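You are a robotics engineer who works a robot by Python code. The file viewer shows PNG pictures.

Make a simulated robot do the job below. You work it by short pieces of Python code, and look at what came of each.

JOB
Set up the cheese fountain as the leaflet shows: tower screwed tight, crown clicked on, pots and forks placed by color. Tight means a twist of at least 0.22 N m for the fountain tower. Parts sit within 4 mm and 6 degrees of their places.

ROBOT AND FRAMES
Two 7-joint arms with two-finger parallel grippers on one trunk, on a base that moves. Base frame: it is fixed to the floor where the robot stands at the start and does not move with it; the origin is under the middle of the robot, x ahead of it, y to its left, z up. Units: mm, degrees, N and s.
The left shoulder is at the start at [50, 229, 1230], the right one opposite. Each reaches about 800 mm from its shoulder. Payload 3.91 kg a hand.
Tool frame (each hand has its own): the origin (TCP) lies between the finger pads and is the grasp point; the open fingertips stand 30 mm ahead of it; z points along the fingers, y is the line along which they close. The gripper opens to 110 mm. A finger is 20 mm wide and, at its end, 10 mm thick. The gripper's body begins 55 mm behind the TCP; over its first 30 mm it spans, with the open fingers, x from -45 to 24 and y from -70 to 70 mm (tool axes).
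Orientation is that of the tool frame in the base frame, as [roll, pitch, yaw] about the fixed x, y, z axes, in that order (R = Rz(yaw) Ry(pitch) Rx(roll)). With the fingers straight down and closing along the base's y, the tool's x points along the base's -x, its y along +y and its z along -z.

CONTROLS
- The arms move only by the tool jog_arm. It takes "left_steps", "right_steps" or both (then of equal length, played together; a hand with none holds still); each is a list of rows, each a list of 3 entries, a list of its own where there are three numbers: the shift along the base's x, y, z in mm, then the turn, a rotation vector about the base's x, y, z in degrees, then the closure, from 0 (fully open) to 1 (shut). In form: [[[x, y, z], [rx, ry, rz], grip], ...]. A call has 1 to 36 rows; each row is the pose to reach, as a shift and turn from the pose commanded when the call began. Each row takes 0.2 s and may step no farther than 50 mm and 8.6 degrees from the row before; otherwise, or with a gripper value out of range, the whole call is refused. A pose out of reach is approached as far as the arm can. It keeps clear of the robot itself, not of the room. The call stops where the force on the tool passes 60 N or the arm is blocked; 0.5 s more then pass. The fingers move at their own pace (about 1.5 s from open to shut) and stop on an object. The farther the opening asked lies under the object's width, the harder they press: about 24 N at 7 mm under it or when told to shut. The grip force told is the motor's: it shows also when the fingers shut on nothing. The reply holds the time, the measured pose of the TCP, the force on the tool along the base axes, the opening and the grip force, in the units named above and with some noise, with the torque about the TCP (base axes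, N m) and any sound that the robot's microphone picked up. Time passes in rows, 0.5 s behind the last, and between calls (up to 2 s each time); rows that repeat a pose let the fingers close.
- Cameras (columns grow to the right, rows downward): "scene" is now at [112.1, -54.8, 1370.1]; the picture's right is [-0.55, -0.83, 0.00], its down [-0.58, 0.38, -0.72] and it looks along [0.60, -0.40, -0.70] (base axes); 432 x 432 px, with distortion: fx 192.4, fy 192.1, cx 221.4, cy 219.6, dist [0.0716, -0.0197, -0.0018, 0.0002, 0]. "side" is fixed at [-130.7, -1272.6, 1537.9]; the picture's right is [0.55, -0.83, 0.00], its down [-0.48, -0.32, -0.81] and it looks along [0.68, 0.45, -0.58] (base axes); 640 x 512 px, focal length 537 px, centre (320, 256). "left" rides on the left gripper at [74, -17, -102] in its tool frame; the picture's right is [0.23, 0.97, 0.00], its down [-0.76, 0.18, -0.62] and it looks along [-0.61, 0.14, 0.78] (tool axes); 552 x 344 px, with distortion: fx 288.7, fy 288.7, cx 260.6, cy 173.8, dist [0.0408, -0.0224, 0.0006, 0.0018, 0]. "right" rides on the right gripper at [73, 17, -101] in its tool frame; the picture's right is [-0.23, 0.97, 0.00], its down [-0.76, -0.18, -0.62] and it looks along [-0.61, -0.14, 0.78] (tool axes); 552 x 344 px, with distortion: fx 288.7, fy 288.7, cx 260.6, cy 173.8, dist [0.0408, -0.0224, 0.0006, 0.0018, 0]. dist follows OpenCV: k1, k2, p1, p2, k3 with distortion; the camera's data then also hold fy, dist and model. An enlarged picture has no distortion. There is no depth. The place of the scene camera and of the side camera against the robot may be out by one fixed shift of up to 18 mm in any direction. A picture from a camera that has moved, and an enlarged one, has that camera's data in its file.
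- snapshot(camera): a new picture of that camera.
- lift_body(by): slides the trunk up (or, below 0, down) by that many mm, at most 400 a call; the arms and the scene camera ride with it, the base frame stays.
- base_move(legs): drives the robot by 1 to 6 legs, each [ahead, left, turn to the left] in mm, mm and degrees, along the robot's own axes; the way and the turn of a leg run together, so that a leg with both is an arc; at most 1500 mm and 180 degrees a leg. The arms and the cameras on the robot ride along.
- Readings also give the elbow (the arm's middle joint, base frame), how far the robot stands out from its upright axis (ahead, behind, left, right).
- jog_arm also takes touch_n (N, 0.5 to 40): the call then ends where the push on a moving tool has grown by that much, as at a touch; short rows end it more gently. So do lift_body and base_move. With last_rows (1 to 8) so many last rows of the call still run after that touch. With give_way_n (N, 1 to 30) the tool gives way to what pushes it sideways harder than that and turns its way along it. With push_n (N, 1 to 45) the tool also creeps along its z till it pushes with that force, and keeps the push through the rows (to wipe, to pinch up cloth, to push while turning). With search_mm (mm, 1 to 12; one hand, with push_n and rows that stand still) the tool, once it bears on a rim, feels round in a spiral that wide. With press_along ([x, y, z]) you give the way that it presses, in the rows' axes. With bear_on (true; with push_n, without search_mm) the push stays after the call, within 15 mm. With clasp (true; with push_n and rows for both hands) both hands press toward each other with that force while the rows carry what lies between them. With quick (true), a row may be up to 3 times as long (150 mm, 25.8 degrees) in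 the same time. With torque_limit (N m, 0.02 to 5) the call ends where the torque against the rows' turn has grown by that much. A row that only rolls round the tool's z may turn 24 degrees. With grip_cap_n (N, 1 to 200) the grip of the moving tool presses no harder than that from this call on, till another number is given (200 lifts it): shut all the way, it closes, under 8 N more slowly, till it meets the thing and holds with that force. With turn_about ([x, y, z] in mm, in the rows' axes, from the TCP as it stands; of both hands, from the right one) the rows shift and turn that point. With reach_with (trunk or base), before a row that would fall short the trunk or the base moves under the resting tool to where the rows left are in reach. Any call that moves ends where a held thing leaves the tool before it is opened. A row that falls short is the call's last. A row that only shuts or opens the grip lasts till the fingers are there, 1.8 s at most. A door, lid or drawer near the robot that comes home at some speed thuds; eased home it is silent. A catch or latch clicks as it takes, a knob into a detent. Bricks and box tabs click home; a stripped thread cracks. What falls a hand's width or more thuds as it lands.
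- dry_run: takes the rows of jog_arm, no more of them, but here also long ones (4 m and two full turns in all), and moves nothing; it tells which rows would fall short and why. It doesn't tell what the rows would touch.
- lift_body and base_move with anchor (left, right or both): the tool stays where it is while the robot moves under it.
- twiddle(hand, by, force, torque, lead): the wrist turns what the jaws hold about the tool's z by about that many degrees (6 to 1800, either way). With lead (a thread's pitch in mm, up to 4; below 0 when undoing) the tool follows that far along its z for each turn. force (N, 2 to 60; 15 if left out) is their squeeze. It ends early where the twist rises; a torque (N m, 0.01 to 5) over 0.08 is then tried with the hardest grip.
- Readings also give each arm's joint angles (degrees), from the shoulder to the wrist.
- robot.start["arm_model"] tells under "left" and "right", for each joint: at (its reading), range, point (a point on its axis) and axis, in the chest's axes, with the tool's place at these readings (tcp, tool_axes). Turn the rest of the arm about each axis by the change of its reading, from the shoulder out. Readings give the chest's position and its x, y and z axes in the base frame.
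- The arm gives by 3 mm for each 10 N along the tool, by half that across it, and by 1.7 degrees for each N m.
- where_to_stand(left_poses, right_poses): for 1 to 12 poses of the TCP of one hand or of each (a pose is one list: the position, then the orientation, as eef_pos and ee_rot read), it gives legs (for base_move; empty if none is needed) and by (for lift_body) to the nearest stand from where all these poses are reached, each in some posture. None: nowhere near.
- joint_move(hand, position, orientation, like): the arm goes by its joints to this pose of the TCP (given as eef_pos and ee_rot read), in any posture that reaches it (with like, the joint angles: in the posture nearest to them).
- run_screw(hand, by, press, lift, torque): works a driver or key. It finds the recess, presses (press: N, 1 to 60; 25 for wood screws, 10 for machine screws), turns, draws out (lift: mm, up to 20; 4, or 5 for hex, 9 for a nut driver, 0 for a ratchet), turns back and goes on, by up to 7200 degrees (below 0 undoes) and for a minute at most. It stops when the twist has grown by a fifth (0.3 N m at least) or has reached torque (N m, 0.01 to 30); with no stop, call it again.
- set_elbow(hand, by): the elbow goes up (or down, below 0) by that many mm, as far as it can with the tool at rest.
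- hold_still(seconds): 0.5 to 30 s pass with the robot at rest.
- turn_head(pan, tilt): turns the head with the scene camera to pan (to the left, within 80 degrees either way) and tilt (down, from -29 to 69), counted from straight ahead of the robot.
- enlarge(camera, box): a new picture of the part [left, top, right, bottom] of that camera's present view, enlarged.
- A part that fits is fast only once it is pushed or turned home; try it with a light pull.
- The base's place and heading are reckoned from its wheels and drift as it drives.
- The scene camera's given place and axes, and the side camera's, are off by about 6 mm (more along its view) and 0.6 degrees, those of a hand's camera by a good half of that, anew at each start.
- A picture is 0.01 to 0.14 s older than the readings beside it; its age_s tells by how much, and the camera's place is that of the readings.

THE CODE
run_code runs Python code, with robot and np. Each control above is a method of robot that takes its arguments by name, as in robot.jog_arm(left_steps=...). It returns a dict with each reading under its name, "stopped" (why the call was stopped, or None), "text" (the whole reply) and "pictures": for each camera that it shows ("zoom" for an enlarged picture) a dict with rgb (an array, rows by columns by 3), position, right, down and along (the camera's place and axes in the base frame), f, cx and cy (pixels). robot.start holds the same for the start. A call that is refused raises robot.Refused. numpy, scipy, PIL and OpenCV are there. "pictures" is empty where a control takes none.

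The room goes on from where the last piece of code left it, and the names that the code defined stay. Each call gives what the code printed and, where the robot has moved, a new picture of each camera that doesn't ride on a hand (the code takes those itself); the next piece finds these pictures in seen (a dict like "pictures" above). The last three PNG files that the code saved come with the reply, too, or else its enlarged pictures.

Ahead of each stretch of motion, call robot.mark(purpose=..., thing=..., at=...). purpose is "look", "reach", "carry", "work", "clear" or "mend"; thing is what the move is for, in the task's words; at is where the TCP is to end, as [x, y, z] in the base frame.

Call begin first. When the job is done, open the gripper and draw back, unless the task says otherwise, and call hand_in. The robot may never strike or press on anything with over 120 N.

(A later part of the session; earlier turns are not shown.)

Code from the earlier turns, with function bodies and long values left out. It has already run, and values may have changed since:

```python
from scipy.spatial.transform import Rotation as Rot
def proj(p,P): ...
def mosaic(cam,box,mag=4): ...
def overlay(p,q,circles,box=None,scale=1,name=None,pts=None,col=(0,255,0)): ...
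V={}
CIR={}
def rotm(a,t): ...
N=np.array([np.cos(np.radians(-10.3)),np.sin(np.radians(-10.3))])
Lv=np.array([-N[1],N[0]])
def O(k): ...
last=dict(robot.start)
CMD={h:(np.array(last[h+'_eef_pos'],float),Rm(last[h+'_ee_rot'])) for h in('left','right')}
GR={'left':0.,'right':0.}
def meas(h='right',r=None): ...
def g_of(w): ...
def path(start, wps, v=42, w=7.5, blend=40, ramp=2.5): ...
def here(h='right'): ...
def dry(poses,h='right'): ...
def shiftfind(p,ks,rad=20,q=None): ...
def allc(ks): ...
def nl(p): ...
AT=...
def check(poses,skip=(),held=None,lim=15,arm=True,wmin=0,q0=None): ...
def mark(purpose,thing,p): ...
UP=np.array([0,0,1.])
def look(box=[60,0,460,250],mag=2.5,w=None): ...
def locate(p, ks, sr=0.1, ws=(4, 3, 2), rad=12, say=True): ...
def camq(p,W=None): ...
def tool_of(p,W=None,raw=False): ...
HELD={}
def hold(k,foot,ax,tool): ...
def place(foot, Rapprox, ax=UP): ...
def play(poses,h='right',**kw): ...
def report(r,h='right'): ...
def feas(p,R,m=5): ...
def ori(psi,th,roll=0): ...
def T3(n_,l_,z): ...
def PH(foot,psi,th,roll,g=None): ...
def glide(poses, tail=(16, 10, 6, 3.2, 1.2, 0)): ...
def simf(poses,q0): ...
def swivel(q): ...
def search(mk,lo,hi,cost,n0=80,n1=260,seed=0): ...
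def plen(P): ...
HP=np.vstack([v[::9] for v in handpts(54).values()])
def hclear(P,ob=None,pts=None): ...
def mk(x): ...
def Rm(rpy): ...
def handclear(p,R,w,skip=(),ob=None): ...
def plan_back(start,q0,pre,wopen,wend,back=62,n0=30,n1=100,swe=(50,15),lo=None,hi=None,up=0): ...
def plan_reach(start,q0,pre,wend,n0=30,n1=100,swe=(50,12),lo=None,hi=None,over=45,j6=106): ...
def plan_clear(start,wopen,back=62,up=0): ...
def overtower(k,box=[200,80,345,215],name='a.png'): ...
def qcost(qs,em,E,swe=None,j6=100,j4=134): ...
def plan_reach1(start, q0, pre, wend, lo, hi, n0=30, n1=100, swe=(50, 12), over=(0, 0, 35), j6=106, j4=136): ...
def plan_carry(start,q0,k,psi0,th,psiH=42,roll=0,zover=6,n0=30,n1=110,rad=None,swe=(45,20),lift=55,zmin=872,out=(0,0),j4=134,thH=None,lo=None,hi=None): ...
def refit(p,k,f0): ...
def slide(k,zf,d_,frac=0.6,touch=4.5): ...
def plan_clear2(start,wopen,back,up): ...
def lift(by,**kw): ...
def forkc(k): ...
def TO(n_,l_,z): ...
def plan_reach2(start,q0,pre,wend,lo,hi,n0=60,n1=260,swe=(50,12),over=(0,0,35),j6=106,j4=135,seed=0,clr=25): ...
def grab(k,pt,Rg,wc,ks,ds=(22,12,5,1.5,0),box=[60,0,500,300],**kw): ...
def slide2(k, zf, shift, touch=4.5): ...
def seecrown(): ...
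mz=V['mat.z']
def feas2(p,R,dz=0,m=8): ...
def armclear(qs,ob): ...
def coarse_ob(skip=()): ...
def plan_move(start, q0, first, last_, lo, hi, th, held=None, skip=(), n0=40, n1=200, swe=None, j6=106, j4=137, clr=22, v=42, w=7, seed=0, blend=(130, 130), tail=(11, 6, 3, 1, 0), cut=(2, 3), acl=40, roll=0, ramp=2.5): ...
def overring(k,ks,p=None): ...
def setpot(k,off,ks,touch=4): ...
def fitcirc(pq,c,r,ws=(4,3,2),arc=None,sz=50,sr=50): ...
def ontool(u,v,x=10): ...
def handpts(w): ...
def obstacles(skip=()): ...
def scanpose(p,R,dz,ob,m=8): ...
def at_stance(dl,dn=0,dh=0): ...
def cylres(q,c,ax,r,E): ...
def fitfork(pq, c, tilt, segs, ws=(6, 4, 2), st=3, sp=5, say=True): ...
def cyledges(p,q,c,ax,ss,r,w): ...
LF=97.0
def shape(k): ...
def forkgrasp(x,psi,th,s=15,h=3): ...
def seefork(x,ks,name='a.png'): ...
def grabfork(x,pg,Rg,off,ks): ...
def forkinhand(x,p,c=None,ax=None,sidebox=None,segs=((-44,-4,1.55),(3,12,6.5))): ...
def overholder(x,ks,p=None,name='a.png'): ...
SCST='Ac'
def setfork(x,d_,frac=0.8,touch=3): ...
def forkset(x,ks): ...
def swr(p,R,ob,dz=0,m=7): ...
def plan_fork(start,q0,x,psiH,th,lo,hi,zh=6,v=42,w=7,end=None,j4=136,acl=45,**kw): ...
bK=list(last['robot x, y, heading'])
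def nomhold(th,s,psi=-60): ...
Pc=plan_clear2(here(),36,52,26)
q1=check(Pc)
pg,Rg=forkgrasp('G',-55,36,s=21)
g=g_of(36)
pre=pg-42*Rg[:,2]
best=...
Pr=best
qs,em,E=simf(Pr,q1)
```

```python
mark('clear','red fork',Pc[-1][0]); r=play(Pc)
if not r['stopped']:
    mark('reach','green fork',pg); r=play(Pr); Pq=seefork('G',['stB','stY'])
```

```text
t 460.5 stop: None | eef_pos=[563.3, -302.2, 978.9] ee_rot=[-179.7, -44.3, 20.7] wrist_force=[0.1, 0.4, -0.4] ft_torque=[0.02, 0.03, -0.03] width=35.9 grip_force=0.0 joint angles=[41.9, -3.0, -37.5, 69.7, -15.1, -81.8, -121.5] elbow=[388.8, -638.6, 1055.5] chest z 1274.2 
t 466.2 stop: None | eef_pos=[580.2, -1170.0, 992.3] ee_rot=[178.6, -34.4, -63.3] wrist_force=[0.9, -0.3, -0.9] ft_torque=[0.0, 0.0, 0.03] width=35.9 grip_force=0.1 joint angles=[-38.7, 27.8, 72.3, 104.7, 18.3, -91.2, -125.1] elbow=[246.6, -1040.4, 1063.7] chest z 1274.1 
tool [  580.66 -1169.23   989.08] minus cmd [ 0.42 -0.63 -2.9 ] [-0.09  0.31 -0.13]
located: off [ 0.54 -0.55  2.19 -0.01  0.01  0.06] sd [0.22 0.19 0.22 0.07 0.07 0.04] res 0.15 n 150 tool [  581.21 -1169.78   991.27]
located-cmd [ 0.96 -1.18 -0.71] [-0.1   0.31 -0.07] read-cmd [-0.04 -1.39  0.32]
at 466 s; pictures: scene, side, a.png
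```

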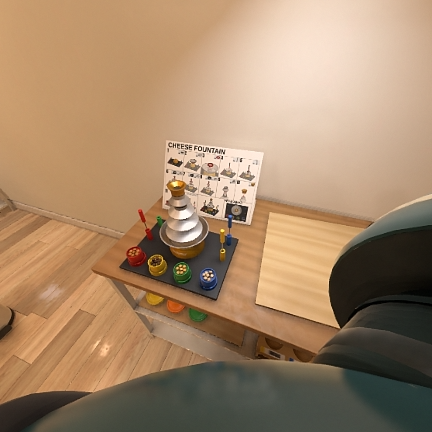

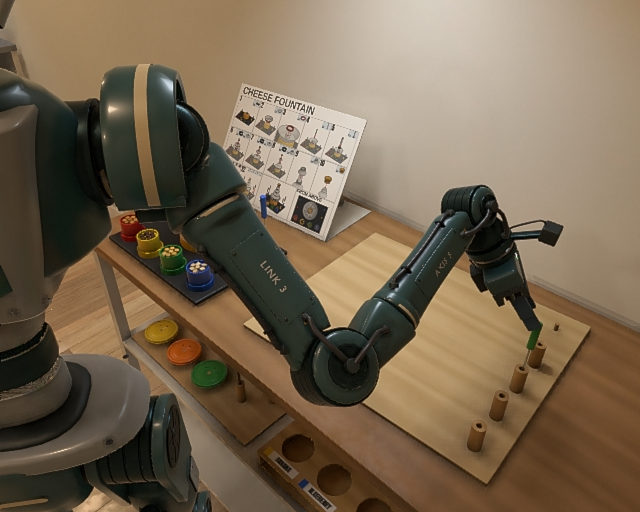

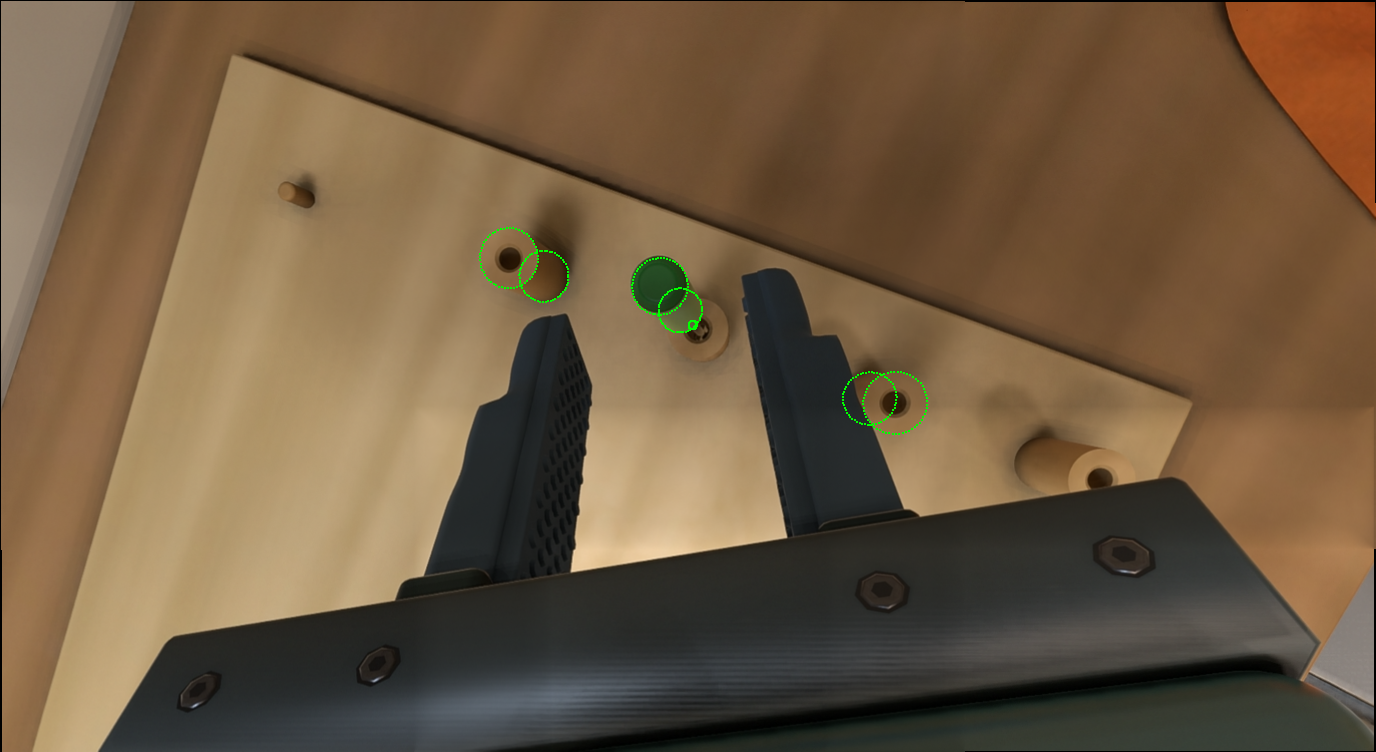

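```python
x='G'; k='fG'; Pg=grabfork(x,pg,Rg,np.array([0.6,-0.6,-0.5]),['stB','stY']); cF,aF=forkinhand(x,Pg)
```

```text
t 467.9 stop: None | eef_pos=[589.2, -1188.4, 956.7] ee_rot=[178.5, -34.3, -63.3] wrist_force=[0.3, -0.2, -0.1] ft_torque=[-0.01, -0.03, 0.01] width=12.3 grip_force=17.7 joint angles=[-37.8, 28.3, 70.0, 96.8, 17.4, -83.9, -125.7] elbow=[250.8, -1037.8, 1061.7] chest z 1274.1 
tool [  589.52 -1188.15   959.09] minus cmd [-0.67  1.98  1.78] [-0.14  0.19 -0.21]
located: off [ 0.57 -1.17 -1.42 -0.    0.02  0.1 ] sd [0.17 0.14 0.17 0.07 0.07 0.03] res 0.16 n 185 tool [  590.09 -1189.32   957.67]
located-cmd [-0.1   0.81  0.36]
fork moved [ 0.16 -0.08  0.06  0.34] res 0.43 pads [ 0.   -0.01]
at 468 s; pictures: scene, side, a.png
```

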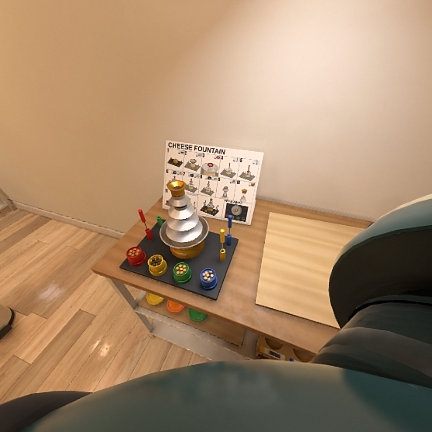

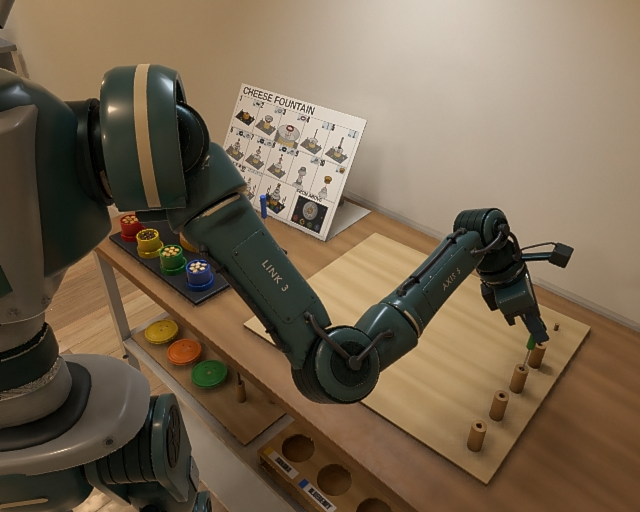

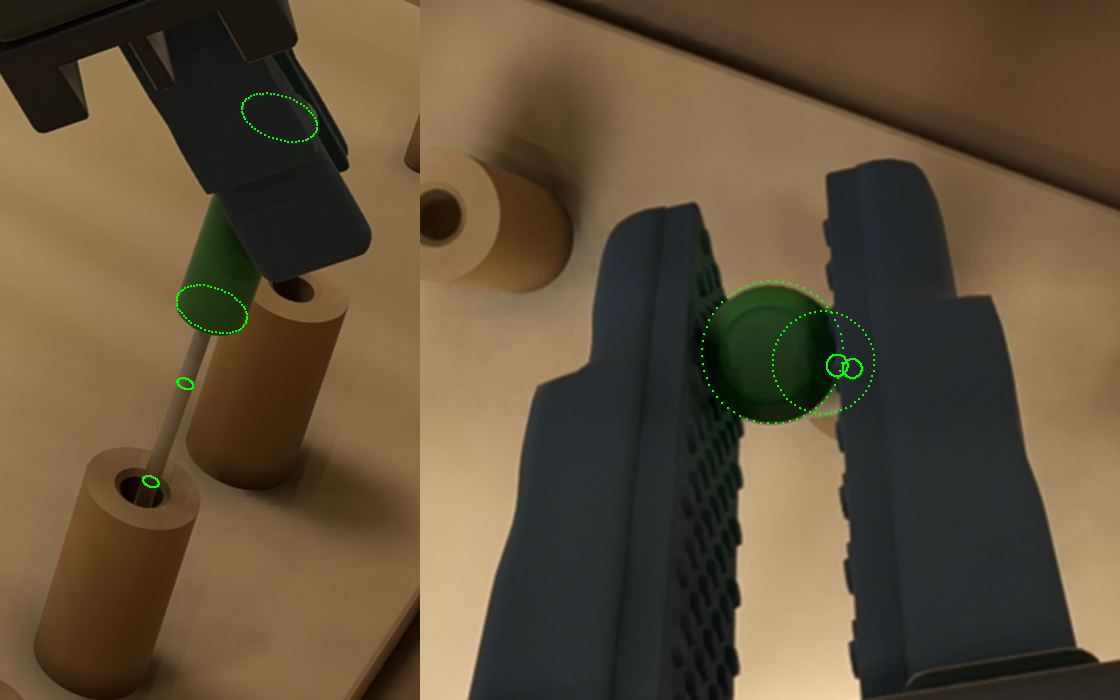

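```python
hold(k,cF-LF*aF,aF,Pg['tool'])
print({kk:v for kk,v in last.items() if kk not in('pictures','text')})
print('robot nl',nl(np.array(bK[:2])))
import re
print(robot.hold_still.__doc__ if hasattr(robot.hold_still,'__doc__') else '')
print(last['text'])
```

```text
{'stopped': None, 'time': 467.9, 'left_eef_pos': [48.1, -170.6, 1062.8], 'left_ee_rot': [180.0, -8.0, 44.2], 'left_wrist_force': [0.5, 0.0, 0.0], 'left_ft_torque': [-0.03, -0.01, -0.01], 'left_width': 110.2, 'left_grip_force': 0.1, 'left_joint angles': [99.6, 89.4, -104.6, 126.9, -98.0, 79.6, 38.4], 'left_elbow': [-264.4, -245.5, 1272.7], 'right_eef_pos': [589.2, -1188.4, 956.7], 'right_ee_rot': [178.5, -34.3, -63.3], 'right_wrist_force': [0.3, -0.2, -0.1], 'right_ft_torque': [-0.01, -0.03, 0.01], 'right_width': 12.3, 'right_grip_force': 17.7, 'right_joint angles': [-37.8, 28.3, 70.0, 96.8, 17.4, -83.9, -125.7], 'right_elbow': [250.8, -1037.8, 1061.7], 'trunk travel left (down, up)': [-494.0, 9.0], 'robot x, y, heading': [55.3, -680.2, 44.0], 'stands out': [433.0, 295.0, 601.0, 763.0], 'chest position': [57.2, -681.0, 1274.1], 'chest axes': [[0.7176, 0.6965, 0.0], [-0.6965, 0.7176, 0.0], [0.0, 0.0, 1.0]], 'head pan, tilt': [-33.5, 44.1]}
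robot nl [ 172.04 -653.74]
None
time: 467.9
left_eef_pos: [48.1, -170.6, 1062.8]
left_ee_rot: [180.0, -8.0, 44.2]
left_wrist_force: [0.5, 0.0, 0.0]
left_ft_torque: [-0.03, -0.01, -0.01]
left_width: 110.2
left_grip_force: 0.1
left_joint angles: [99.6, 89.4, -104.6, 126.9, -98.0, 79.6, 38.4]
left_elbow: [-264.4, -245.5, 1272.7]
right_eef_pos: [589.2, -1188.4, 956.7]
right_ee_rot: [178.5, -34.3, -63.3]
right_wrist_force: [0.3, -0.2, -0.1]
right_ft_torque: [-0.01, -0.03, 0.01]
right_width: 12.3
right_grip_force: 17.7
right_joint angles: [-37.8, 28.3, 70.0, 96.8, 17.4, -83.9, -125.7]
right_elbow: [250.8, -1037.8, 1061.7]
right joints allow a turn about the tool's z of: [360.0, -70.0]
trunk travel left (down, up): [-494.0, 9.0]
robot x, y, heading: [55.3, -680.2, 44.0]
stands out: [433.0, 295.0, 601.0, 763.0]
chest position: [57.2, -681.0, 1274.1]
chest axes: [[0.7176, 0.6965, 0.0], [-0.6965, 0.7176, 0.0], [0.0, 0.0, 1.0]]
head pan, tilt: [-33.5, 44.1]
at 468 s; pictures: none, as the robot has not moved
```

```python
q0=np.array(last['right_joint angles']); g=GR['right']
# set the commanded pose to what the camera saw, in part
CMD['right']=(CMD['right'][0]+0.6*(Pg['tool'][0]-CMD['right'][0]),CMD['right'][1])
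DL=125; res=[]
for (ne,le,ze,pe) in((565,-330,905,15),(565,-290,905,10)):
    end=[PH(T3(ne,le-50,ze+5),pe,36,0,g),PH(T3(ne,le,ze),pe,36,0,g)]
    P1,qe=plan_fork(here(),q0,'G',0,36,[640,-900,880,-50, 540,-640,880,-15],[760,-700,960,0, 660,-480,960,30],end=end,clr=30,swe=(25,10),tail=(12,4,0),j4=137,n0=40,n1=180)
    check(P1,held=HELD['pts'],lim=35,skip=('standG',)); print([(np.round(nl((p+R@HELD['foot'])[:2])).astype(int).tolist(),int((p+R@HELD['foot'])[2])) for p,R,_ in P1[::2]])
    res.append((P1,qe))
```

```text
search 57.9 [ 754. -805.  880.  -50.  633. -480.  880.   12.]
path 29 [  41.    8.  -45.  105.   -3. -122. -107.] sw 33.0 [ -40.    8.  -45.   96.   -3. -126. -128.] [ 41.  42.  78. 137.  22. -84. -96.] 0.9
clear: held-table 2.9@0.0, held-fY 32.8@0.78, held-pB 33.5@0.84
joints end [  70.   24.  -80.  105.   39. -111.  -71.] min [ -40.   24.  -80.   96.   13. -114. -128.] max [ 70.  68.  78. 137.  39. -84. -67.] err 0.2
[([780, -1077], 811), ([780, -1078], 828), ([781, -1078], 853), ([781, -1073], 889), ([774, -997], 889), ([765, -916], 885), ([753, -838], 882), ([735, -761], 880), ([711, -688], 880), ([685, -616], 880), ([657, -543], 880), ([625, -473], 885), ([583, -406], 902), ([565, -342], 906), ([565, -330], 905)]
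search 57.7 [ 760. -787.  883.  -44.  633. -480.  880.   16.]
path 30 [  45.    2.  -45.   93.   -5. -120. -103.] sw 32.0 [ -40.    2.  -45.   93.   -5. -125. -128.] [ 45.  43.  78. 137.  22. -84. -98.] 1.0
clear: held-table 2.9@0.0, held-fY 30.7@0.76, held-bowl 32.8@0.89, held-hY 33.8@0.76, held-pB 34.7@0.8
joints end [  72.   16.  -80.   93.   39. -110.  -71.] min [ -40.   16.  -80.   93.   14. -114. -128.] max [ 72.  63.  78. 137.  40. -84. -67.] err 0.2
[([780, -1077], 811), ([780, -1078], 828), ([781, -1078], 853), ([782, -1073], 889), ([776, -997], 890), ([770, -916], 887), ([760, -836], 885), ([743, -760], 883), ([719, -688], 882), ([691, -617], 881), ([661, -547], 880), ([630, -476], 884), ([596, -404], 896), ([566, -331], 908), ([565, -294], 905)]
at 468 s; pictures: none, as the robot has not moved
```

```python
def PT(n,l,z,psi,th):
    # held fork's tip at (n,l,z); the hand at psi, th; the fork leans with the hand
    R0=place([0,0,0],ori(psi,36))[1]; R=ori(psi,th)@ori(psi,36).T@R0
    return T3(n,l,z)-R@HELD['foot'],R,GR['right']
ob=coarse_ob(); pts=np.vstack([HP,HELD['pts'][::4]])
p0,R0,g=here(); ax=R0@HELD['ax']; Pe=[(p0+ax*d,R0,g) for d in(3,10,20,32,45)]
def leg1(x_): return Pe+path(Pe[-1],[(p0+ax*85,R0,g),PT(*x_[:5]),PT(*x_[5:10]),PT(*x_[10:15])],v=42,w=7,blend=[20,130,130,0],ramp=2)
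def dens(Q): return Q+[((a[0]+b[0])/2,a[1],a[2]) for a,b in zip(Q[1:],Q[:-1])]
def cost1(P):
    qs,em,E=simf(P,q0); pe=P[-1]; Q=dens(P[8:])+[(pe[0]+np.r_[Lv*d,0],pe[1],g) for d in np.linspace(15,DL,7)]
    return qcost(qs,em,E,swe=None,j6=106,j4=138)+plen(P)+max(0,30-hclear(Q,ob,pts))*1.5+max(0,45-armclear(qs[::2],ob))*0.4
x1=search(leg1,[660,-900,880,-45,34, 580,-620,880,-5,38, 540,-390,885,15,42],[760,-700,960,5,48, 690,-470,960,40,54, 600,-300,930,45,56],cost1,60,400,0)
P1=leg1(x1); qs,em,E=simf(P1,q0); print(len(P1),qs.min(0).round(),qs.max(0).round(),qs[-1].round(),swivel(qs[-1]),em)
q1=check(P1,held=HELD['pts'],lim=40,skip=('standG',))
```

```text
search 27.2 [ 752. -706.  884.  -13.   47.  690. -581.  880.   13.   38.  560. -345.  898.   41.   55.]
28 [ -40.   19.  -50.   96.  -24. -106. -128.] [  18.   40.   78.  141.   23.  -84. -112.] [  18.   19.  -50.  129.  -24.  -99. -123.] 28.985268028084974 0.8394316826061657
clear: held-table 2.9@0.0, held-fY 29.7@0.81, held-hY 32.5@0.8, held-pG 33.8@0.94, held-pB 34.5@0.87, held-bowl 36.9@0.94
joints end [  18.   18.  -50.  129.  -24.  -99. -124.] min [ -40.   18.  -50.   96.  -24. -106. -128.] max [  18.   40.   78.  142.   22.  -84. -112.] err 0.2
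at 468 s; pictures: none, as the robot has not moved
```

```python
def cost1(P):
    qs,em,E=simf(P,q0); pe=P[-1]; Q=dens(P[8:])+[(pe[0]+np.r_[Lv*d,0],pe[1],g) for d in np.linspace(15,DL,7)]
    return qcost(qs,em,E,swe=None,j6=107,j4=139)+max(0,qs[:,3].max()-140)*4+plen(P)+max(0,28-hclear(Q,ob,pts))*1.5+max(0,45-armclear(qs[::2],ob))*0.4+0.03*P_psi(P)
def P_psi(P):
    a=P[-1][1][:2,2]; return np.degrees(np.arctan2(a@Lv,a@N))
best=None
for seed in(1,2,3):
    xx=search(leg1,[700,-850,880,-45,34, 620,-640,880,-15,34, 545,-380,885,15,42],[800,-660,960,5,48, 720,-500,960,30,50, 600,-290,930,45,56],cost1,60,400,seed)
    c_=cost1(leg1(xx))
    if best is None or c_<best[0]: best=(c_,xx)
x1=best[1]; P1=leg1(x1); qs,em,E=simf(P1,q0); print(len(P1),qs.min(0).round(),qs.max(0).round(),qs[-1].round(),swivel(qs[-1]),em)
q1=check(P1,held=HELD['pts'],lim=40,skip=('standG',))
zt=V['hold.z']
def plan2(st,qq,psiH=-28,seed=0):
    c=O('hG')
    def leg2(x_): return path(st,[PT(*x_[:5]),PT(*x_[5:10]),PH([*c,zt+24],psiH,36,0,g),PH([*c,zt+6],psiH,36,0,g)],v=36,w=7,blend=[80,80,20,0],ramp=2)
    def cost2(P):
        qs,em,E=simf(P,qq); Q=dens(P[:-3])
        return qcost(qs,em,E,swe=(20,12),j6=107,j4=139)+plen(P)+max(0,28-hclear(Q,ob2,pts))*1.5+max(0,48-armclear(qs,ob))*0.5
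    ob2=[o for o in ob if o[0]!='hG']
    xx=search(leg2,[570,-200,885,-10,36, 680,-150,885,-35,34],[660,-110,930,35,54, 750,-100,930,5,46],cost2,50,300,seed)
    P=glide(leg2(xx),(11,6,2.5,0)); qs,em,E=simf(P,qq); print(len(P),qs.min(0).round(),qs.max(0).round(),qs[-1].round(),swivel(qs[-1]),em); return P
at_stance(DL); st=(P1[-1][0]+np.r_[Lv*DL,0],P1[-1][1],g); P2=plan2(st,q1)
Pd=[PH([*O('hG'),z],-28,36,0,g) for z in(zt,zt-20,zt-35,mz)]
check([st]+P2+Pd,held=HELD['pts'],lim=40,q0=q1,skip=('hG',)); last['robot x, y, heading']=bK
print([(np.round(nl((p+R@HELD['foot'])[:2])).astype(int).tolist(),int((p+R@HELD['foot'])[2])) for p,R,_ in P1[::3]+[st]+P2])
```

```text
search 20.9 [ 778. -672.  909.   -2.   42.  691. -568.  880.   15.   34.  570. -380.  895.   38.   53.]
search 20.6 [ 793. -769.  880.   -4.   39.  668. -537.  880.   30.   34.  571. -380.  904.   42.   47.]
search 20.4 [ 749. -669.  888.   -3.   40.  666. -543.  880.   20.   35.  574. -380.  903.   45.   48.]
26 [ -40.   28.  -43.   96.   -4. -107. -128.] [  21.   46.   78.  139.   23.  -84. -114.] [  21.   28.  -43.  135.   -4. -102. -126.] 37.40055333062448 0.9769207564053457
clear: held-table 2.9@0.0, held-fY 31.0@0.84, held-hY 35.6@0.84, held-pB 36.6@0.9
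joints end [  21.   27.  -43.  135.   -4. -102. -126.] min [ -40.   27.  -43.   96.   -4. -107. -128.] max [  21.   46.   78.  139.   23.  -84. -114.] err 0.2
search 9.9 [ 618. -137.  900.   19.   44.  733. -108.  916.   -5.   40.]
16 [  22.   -3.  -43.   43.  -16. -107. -126.] [  61.   26.  -25.  133.   -5. -101.  -89.] [  60.   -2.  -25.   43.  -16. -104.  -89.] 20.763313637443943 1.0286237649000545
clear: held-table -0.0@0.98, bump-fR 24.2@0.98, rail-fR 29.6@0.98, held-fR 33.3@0.4, fing-fR 34.6@0.98
joints end [ 58.  -3. -25.  35. -16. -96. -84.] min [  21.   -3.  -44.   35.  -16. -107. -126.] max [ 61.  27. -25. 135.  -4. -96. -84.] err 0.2
[([780, -1077], 811), ([780, -1078], 840), ([782, -1074], 889), ([772, -958], 891), ([762, -837], 890), ([751, -714], 888), ([704, -599], 883), ([638, -492], 886), ([580, -389], 901), ([574, -255], 903), ([577, -248], 903), ([586, -226], 902), ([597, -198], 901), ([609, -171], 901), ([626, -149], 902), ([648, -133], 904), ([675, -123], 907), ([702, -118], 910), ([722, -120], 910), ([735, -129], 906), ([740, -145], 899), ([744, -162], 891), ([745, -169], 880), ([746, -170], 875), ([746, -170], 872), ([746, -170], 869)]
at 468 s; pictures: none, as the robot has not moved
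```

```python
dry(P1)
print({k_:round(V[k_],3) for k_ in ['A.x', 'A.y', 'A.h', 'Ac.x', 'Ac.y', 'Ac.h', 'S0.x', 'S0.y', 'S0.h']}); print(list(CIR))
```

```text
26 rows: every row is in reach
{'A.x': np.float64(0.0), 'A.y': np.float64(0.0), 'A.h': np.float64(-0.0), 'Ac.x': np.float64(5.609), 'Ac.y': np.float64(2.231), 'Ac.h': np.float64(-0.001), 'S0.x': np.float64(2.283), 'S0.y': np.float64(9.43), 'S0.h': np.float64(1.326)}
['rR', 'hR', 'pR', 'rY', 'hY', 'pY', 'rG', 'hG', 'pG', 'rB', 'hB', 'pB', 'seal', 'sp1', 'sp2', 'sp3', 'mid', 'big', 'small', 'cap', 'crown', 'bowl', 'hub', 'tower', 'towertop', 'bowlh', 'sp1b', 'sp2b', 'sealb', 'rRb', 'rYb', 'rGb', 'rBb', 'hubtop', 'basebot', 'hubtop2', 'b2', 'b2f', 'b2far', 'b2n', 'bign', 'midn', 'smalln', 'capn', 'sp1i', 'sp2i', 'sp3i', 'tw', 'hRb', 'hYb', 'hGb', 'hBb', 'stR', 'stY', 'stG', 'stB']
at 468 s; pictures: scene, side
```

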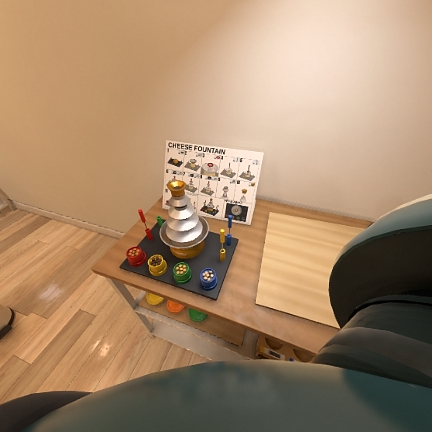

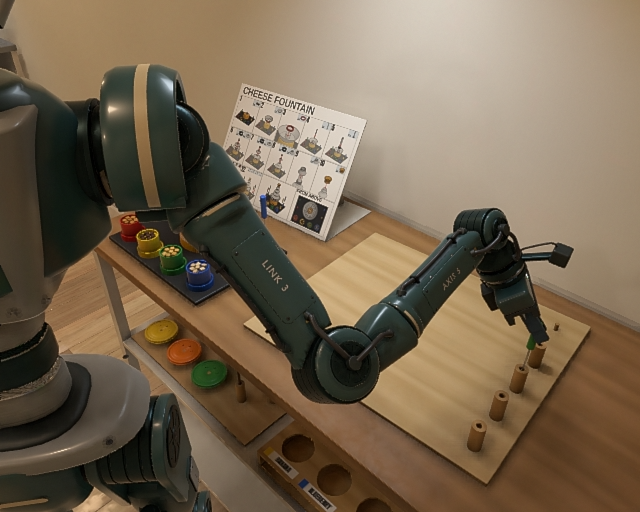

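```python
pfin=PH([*O('hG'),mz],-28,36,0,g)[0]
mark('carry','green fork',pfin); r=play(P1)
if not r['stopped']:
    m0=meas(); b0=list(last['robot x, y, heading']); hd=np.radians(b0[2])
    leg=[float(DL*(Lv@[np.cos(hd),np.sin(hd)])),float(DL*(Lv@[-np.sin(hd),np.cos(hd)])),0]
    r=robot.base_move(legs=[leg]); report(r); b1=list(last['robot x, y, heading']); print(leg,b0,b1)
    A=rotm([0,0,1],b1[2]-b0[2]); pc,Rc=CMD['right']; CMD['right']=(A@(pc-[b0[0],b0[1],0])+[b1[0],b1[1],0],A@Rc)
    print('read-cmd before',m0[0]-pc,'after',meas()[0]-CMD['right'][0])
    Pq=look([0,0,552,300]); overlay(Pq,camq(Pq),allc(['b2','hR','hG','pR']),name='a.png')
```

```text
t 473.5 stop: None | eef_pos=[467.5, -494.1, 1047.9] ee_rot=[-179.9, -48.1, 35.7] wrist_force=[0.1, -0.3, -0.4] ft_torque=[0.02, -0.01, -0.02] width=11.6 grip_force=16.8 joint angles=[22.1, 27.3, -43.5, 134.4, -4.0, -102.3, -125.3] elbow=[428.7, -820.4, 1019.8] chest z 1274.0 
t 475.1 stop: None | eef_pos=[483.9, -371.3, 1048.4] ee_rot=[-179.7, -48.0, 36.1] wrist_force=[0.8, -0.2, 0.0] ft_torque=[0.03, 0.02, 0.01] width=11.6 grip_force=17.3 joint angles=[22.0, 27.3, -43.5, 134.5, -4.0, -102.3, -125.2] elbow=[448.8, -698.4, 1020.2] chest z 1274.3 
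[99.76461920695841, 75.31281932374186, 0] [55.3, -680.2, 44.0] [74.3, -562.0, 44.4]
read-cmd before [2.99 0.94 0.81] after [1.69 2.69 1.31]
tool [ 484.82 -370.97 1047.46] minus cmd [2.61 3.02 0.37] [-0.12  0.03 -0.45]
at 475 s; pictures: scene, side, a.png
```

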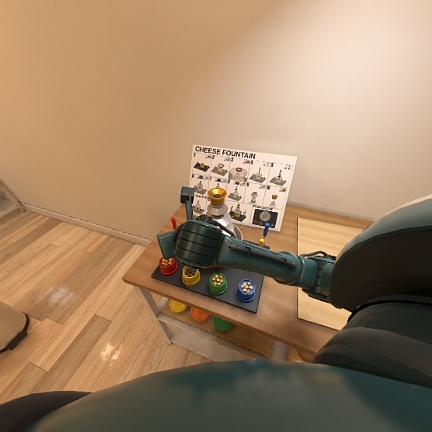

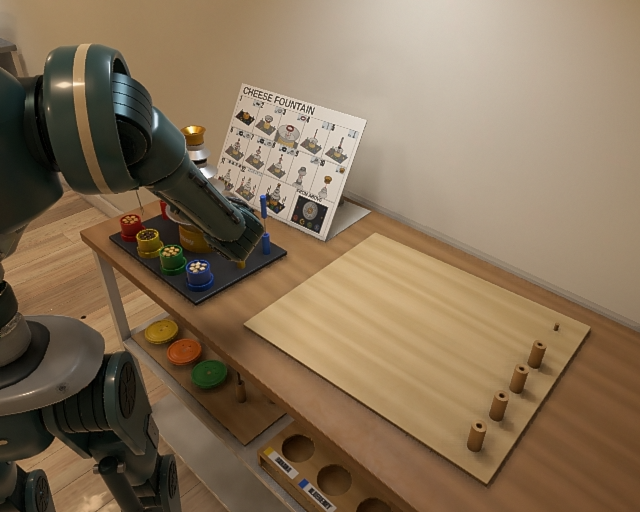

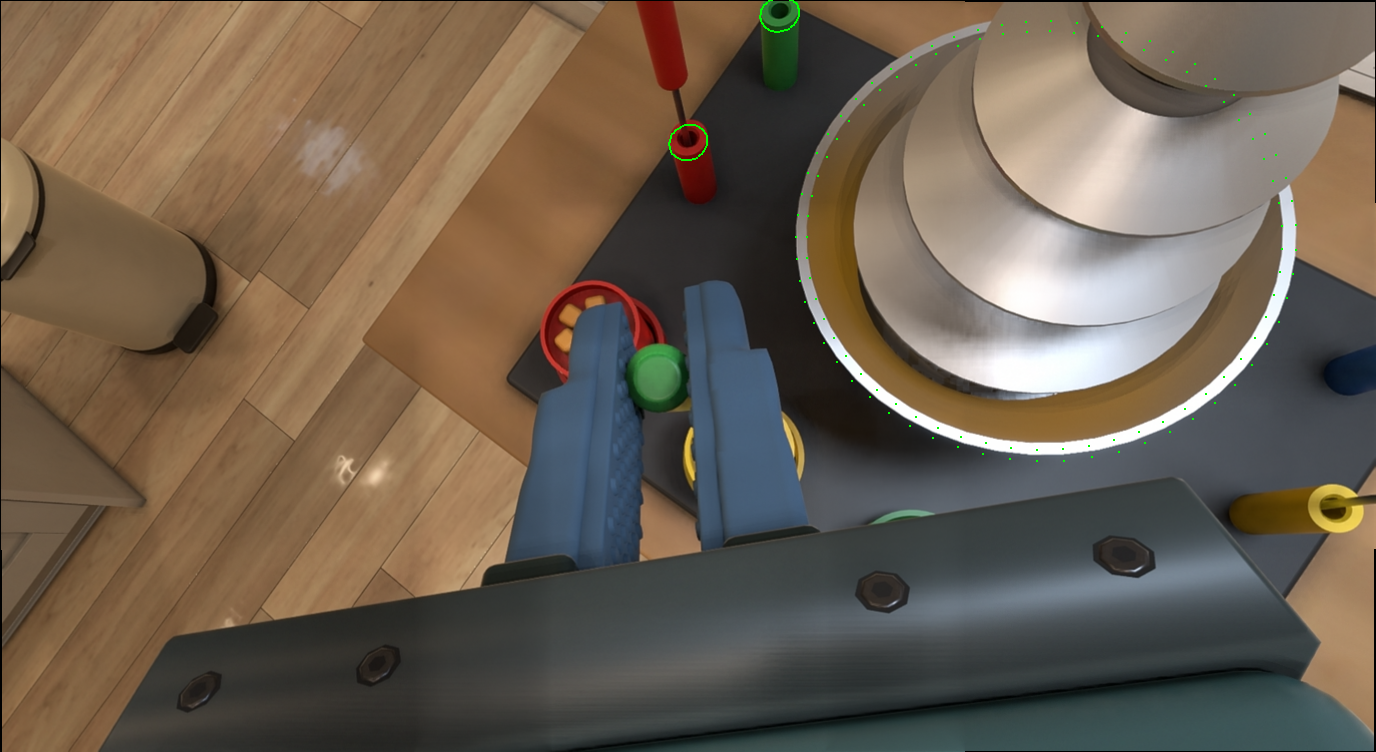

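```python
print(CIR['b2'],CIR['b2n'])
locate(Pq,['b2n','hR','hG','hY','hRb','hGb'],0.15,rad=10); t,R=Pq['tool']
print('loc-cmd',t-CMD['right'][0],np.degrees(Rot.from_matrix(R@CMD['right'][1].T).as_rotvec()),'loc-read',t-meas()[0],np.degrees(Rot.from_matrix(R@meas()[1].T).as_rotvec()))
tip=t+R@HELD['foot']; axn=R@HELD['ax']
overlay(Pq,Pq['q'],allc(['b2n','hR','hG','hY','hRb','hGb'])+[(tip+(LF+49)*axn,6.7,axn)]+[(np.r_[O('hR'),mz+LF],6.5)],name='a.png')
s0=robot.snapshot(camera='scene')['pictures']['scene']; s0['cam']='scene'
S=mosaic('scene',[150,250,270,320],6); S['st']=SCST; q_=camq(S)
print([shiftfind(S,[k_],12) for k_ in('pR','pY','pG','pB')],S['f'])
print({k_:(O(k_).round(1),AT[k_].round(1)) for k_ in('pR','pY','pG','pB')})
```

```text
[('b2', 'b2.z', 'bowl.ro', None), ('b2', 'b2.z', 'bowl.ri', None)] [('b2', 'b2.z', 'bowl.ro', None), ('b2', 'b2.z', 'bowl.ri', None)]
located: off [-1.85 -0.89  0.06 -0.02  0.11  0.  ] sd [0.22 0.24 0.27 0.05 0.07 0.04] res 0.16 n 314 tool [ 482.98 -371.86 1047.52]
loc-cmd [0.76 2.13 0.43] [-0.14  0.13 -0.45] loc-read [-0.92 -0.56 -0.88] [-0.16 -0.14 -0.32]
[(np.float64(0.8971476986537322), -12, -4), (np.float64(1.2240926669763046), -12, -6), (np.float64(2.494726254962971), -12, -5), (np.float64(0.683165162559969), -12, -12)] 1162.25
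{'pR': (array([ 477.5, -866.5]), array([ 521.6, -278.7,  813.8])), 'pY': (array([  629.7, -1141.6]), array([ 500.5, -366.1,  813.8])), 'pG': (array([  713.5, -1215.5]), array([ 486.4, -458. ,  813.8])), 'pB': (array([ 455.9, -948.7]), array([ 480.3, -547.4,  813.8]))}
at 475 s; pictures: a.png
```

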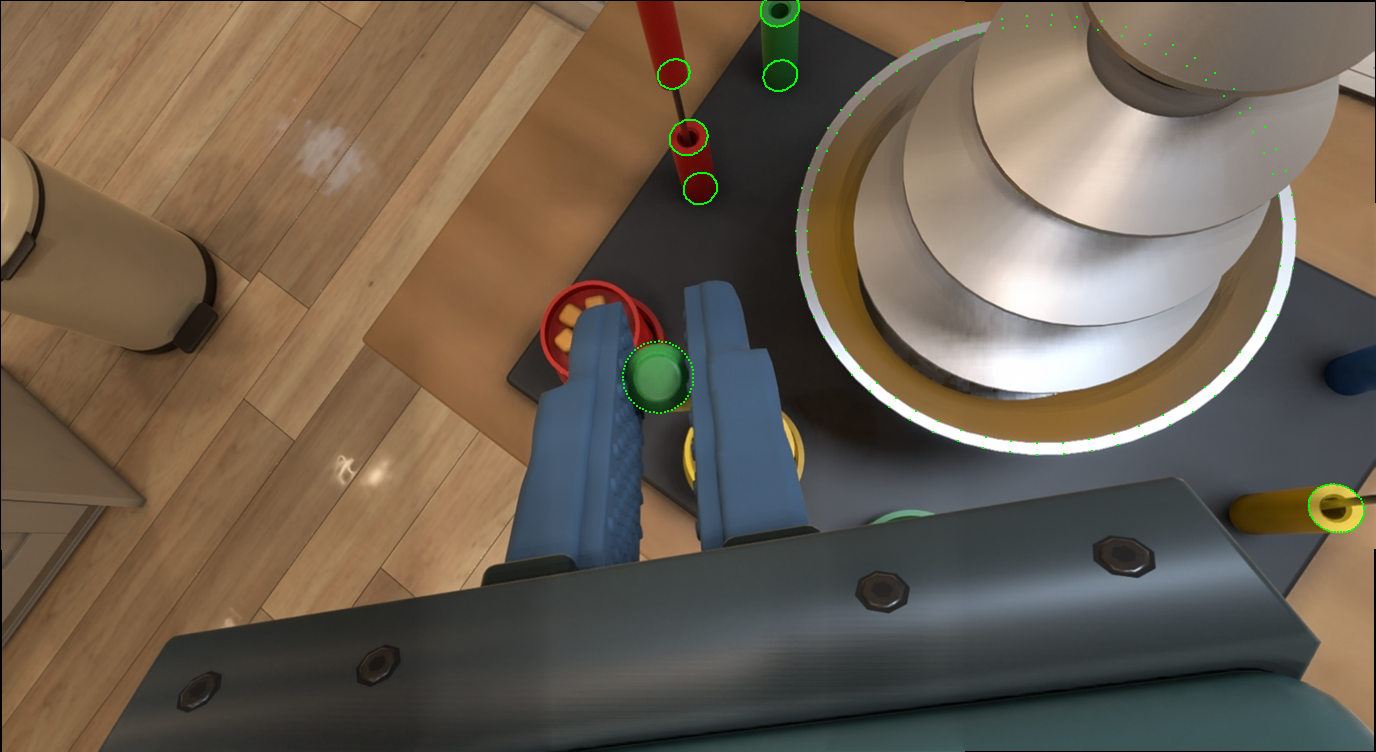

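```python
CMD['right']=(CMD['right'][0]+np.array([-1.0,0.3,0]),CMD['right'][1])
qn=np.array(last['right_joint angles']); P2=plan2(here(),qn,psiH=-27,seed=1)
Pd=[PH([*O('hG'),z],-27,36,0,g) for z in(zt,zt-20,zt-35,mz-2.5)]
check([here()]+P2+Pd,held=HELD['pts'],lim=40,skip=('hG',)); dry(P2+Pd)
print([(np.round(nl((p+R@HELD['foot'])[:2])).astype(int).tolist(),int((p+R@HELD['foot'])[2])) for p,R,_ in P2])
print(feas2(*Pd[-1][:2]))
```

```text
search 9.8 [ 660. -110.  886.    8.   42.  723. -128.  911.   -9.   39.]
15 [  23.   -2.  -44.   43.  -15. -106. -125.] [  61.   26.  -26.  133.   -5. -103.  -89.] [  60.   -1.  -26.   43.  -15. -103.  -89.] 21.693675412305986 1.3471799252694217
clear: held-table -2.5@0.98, bump-fR 21.6@0.98, rail-fR 27.1@0.98, held-fR 30.5@0.31, fing-fR 33.2@0.98, held-hR 37.5@0.31, held-pR 39.0@0.19
joints end [ 59.  -3. -26.  34. -15. -94. -84.] min [  22.   -3.  -44.   34.  -15. -106. -125.] max [ 61.  28. -26. 135.  -4. -94. -84.] err 0.2
19 rows: every row is in reach
[([576, -251], 902), ([589, -230], 900), ([606, -204], 896), ([622, -177], 893), ([638, -150], 890), ([655, -127], 889), ([676, -118], 893), ([700, -122], 901), ([720, -133], 905), ([733, -147], 901), ([741, -162], 892), ([745, -169], 880), ([746, -170], 875), ([746, -170], 872), ([746, -170], 869)]
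(np.float64(595.5220908115108), (-20, 130))
at 475 s; pictures: scene, side
```

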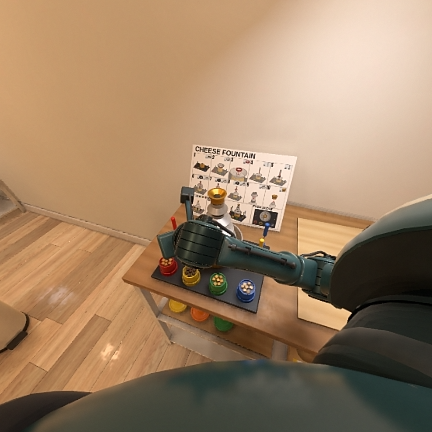

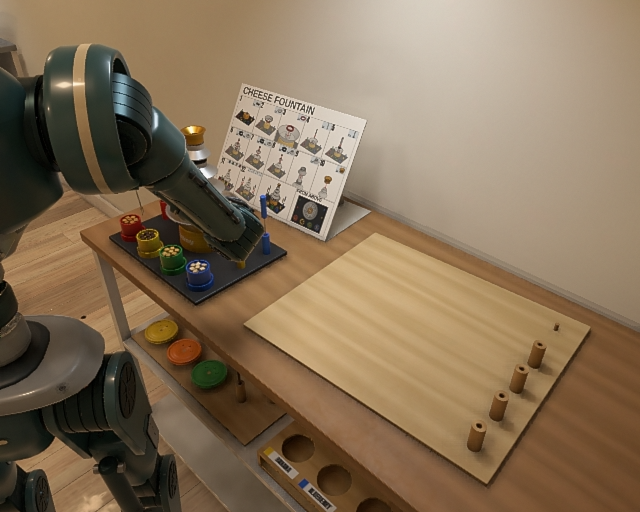

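```python
r=play(P2); Pq=look([0,0,552,300]); A_=overlay(Pq,camq(Pq),allc(['b2n','hR','hG','hY','hB','hRb','hGb']),name='a.png')
s0=robot.snapshot(camera='scene')['pictures']['scene']; s0['cam']='scene'; hole=np.r_[O('hG'),zt]; u=proj(s0,hole+20*UP)[0]
S=mosaic('scene',[u[0]-36,u[1]-36,u[0]+36,u[1]+36],6); S['st']=SCST; t,R=tool_of(Pq); tip=t+R@HELD['foot']; axn=R@HELD['ax']; print(tip-hole)
overlay(S,camq(S),allc(['hG','hR'])+[(tip,3,axn)],scale=2,name='b.png')
```

```text
t 478.4 stop: None | eef_pos=[693.5, -284.8, 1019.6] ee_rot=[180.0, -36.3, -36.3] wrist_force=[-0.4, 0.5, -0.8] ft_torque=[0.0, -0.01, 0.02] width=11.6 grip_force=16.9 joint angles=[61.6, -1.4, -27.2, 41.2, -13.5, -103.1, -87.8] elbow=[459.1, -482.0, 1143.6] chest z 1274.3 
tool [ 693.22 -284.24 1017.65] minus cmd [ 2.39  3.23 -0.44] [-0.11 -0.08 -0.37]
[2.56 2.91 5.58]
at 478 s; pictures: scene, side, a.png, b.png
```

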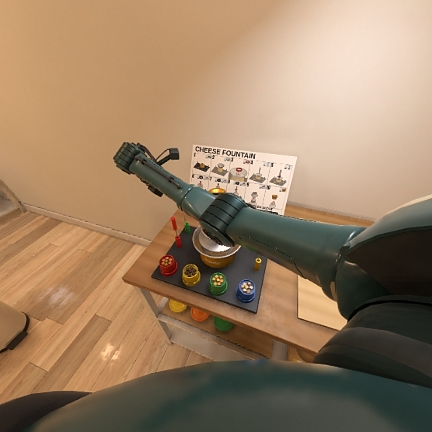

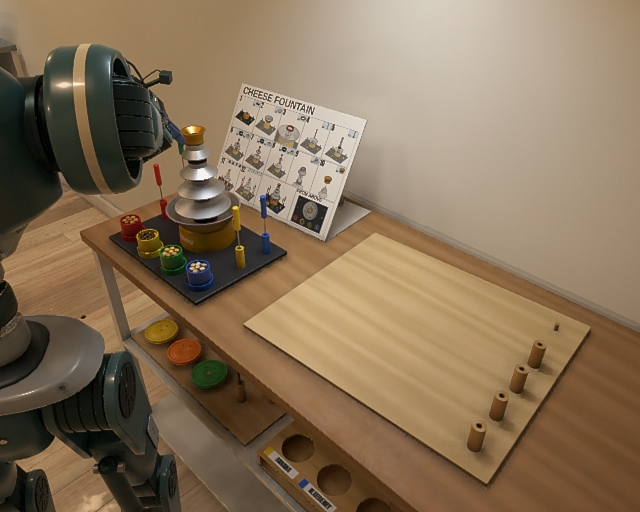

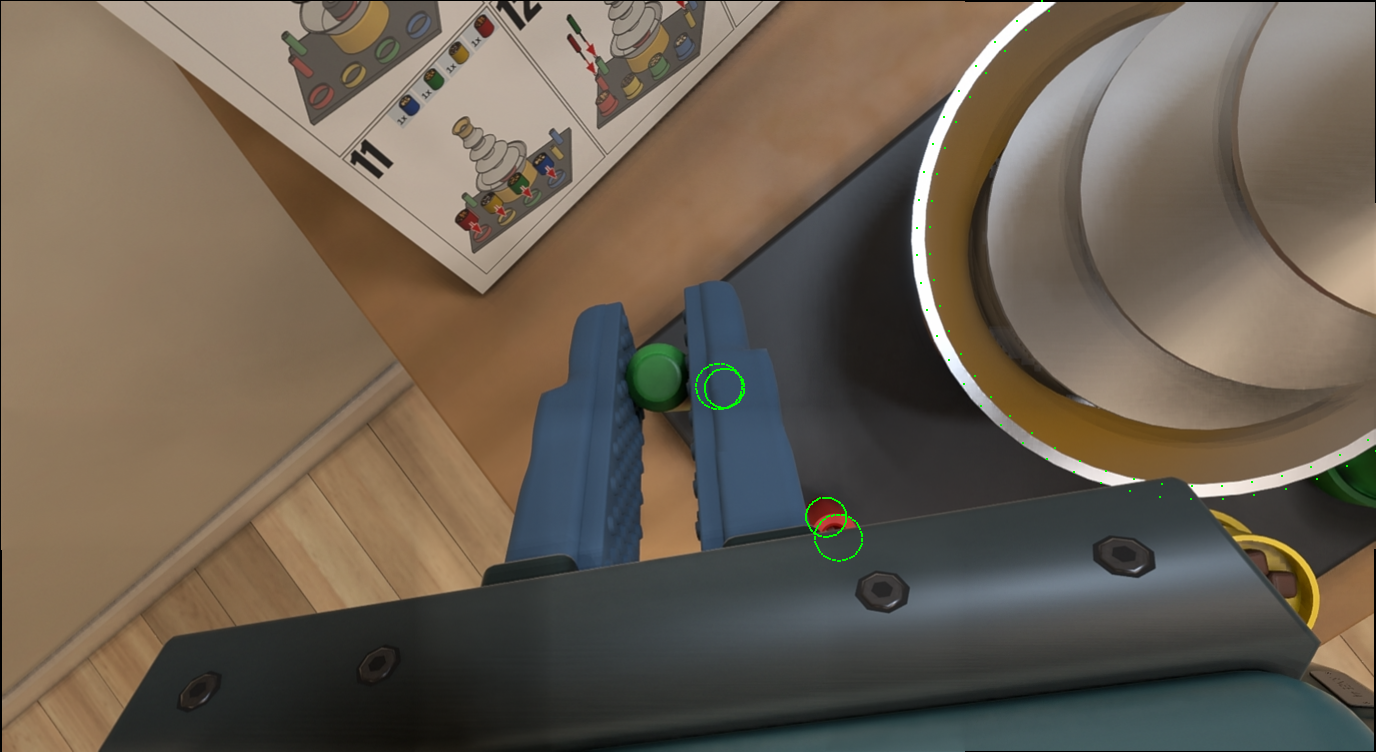

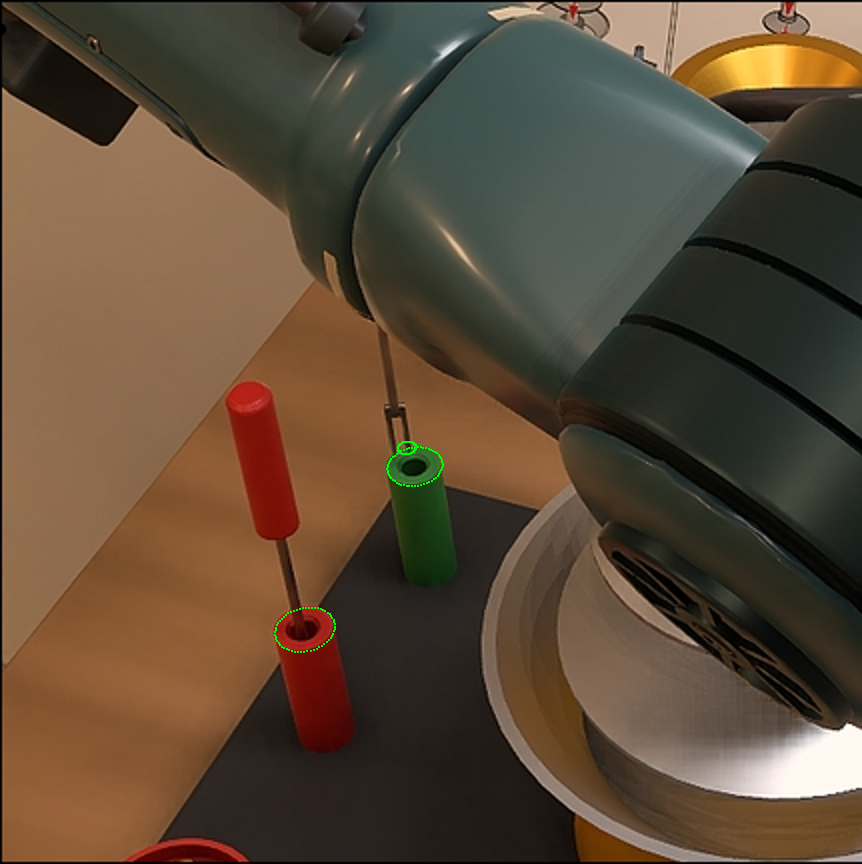

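```python
Pq,d_=overholder('G',['b2n','hRb'],p=Pq)
overlay(Pq,Pq['q'],allc(['b2n','hR','hRb']),name='b.png')
```

```text
located: off [-1.14 -0.59  0.78 -0.03 -0.02 -0.05] sd [0.26 0.22 0.43 0.07 0.07 0.07] res 0.22 n 73 tool [ 692.08 -284.83 1018.44]
tip-hole [1.46 2.24 6.37] tilt [-0.14 -0.09] loc-cmd [1.25 2.64 0.34] read-cmd [2.67 2.67 1.51]
scene off [-0.19 -0.49 -0.28 -0.01  0.   -0.  ] res 0.15
scene: tip off model by [-0.53  1.17  0.  ] 0.05 69
tip-hole [0.94 3.41 6.37]
at 478 s; pictures: a.png, b.png
```

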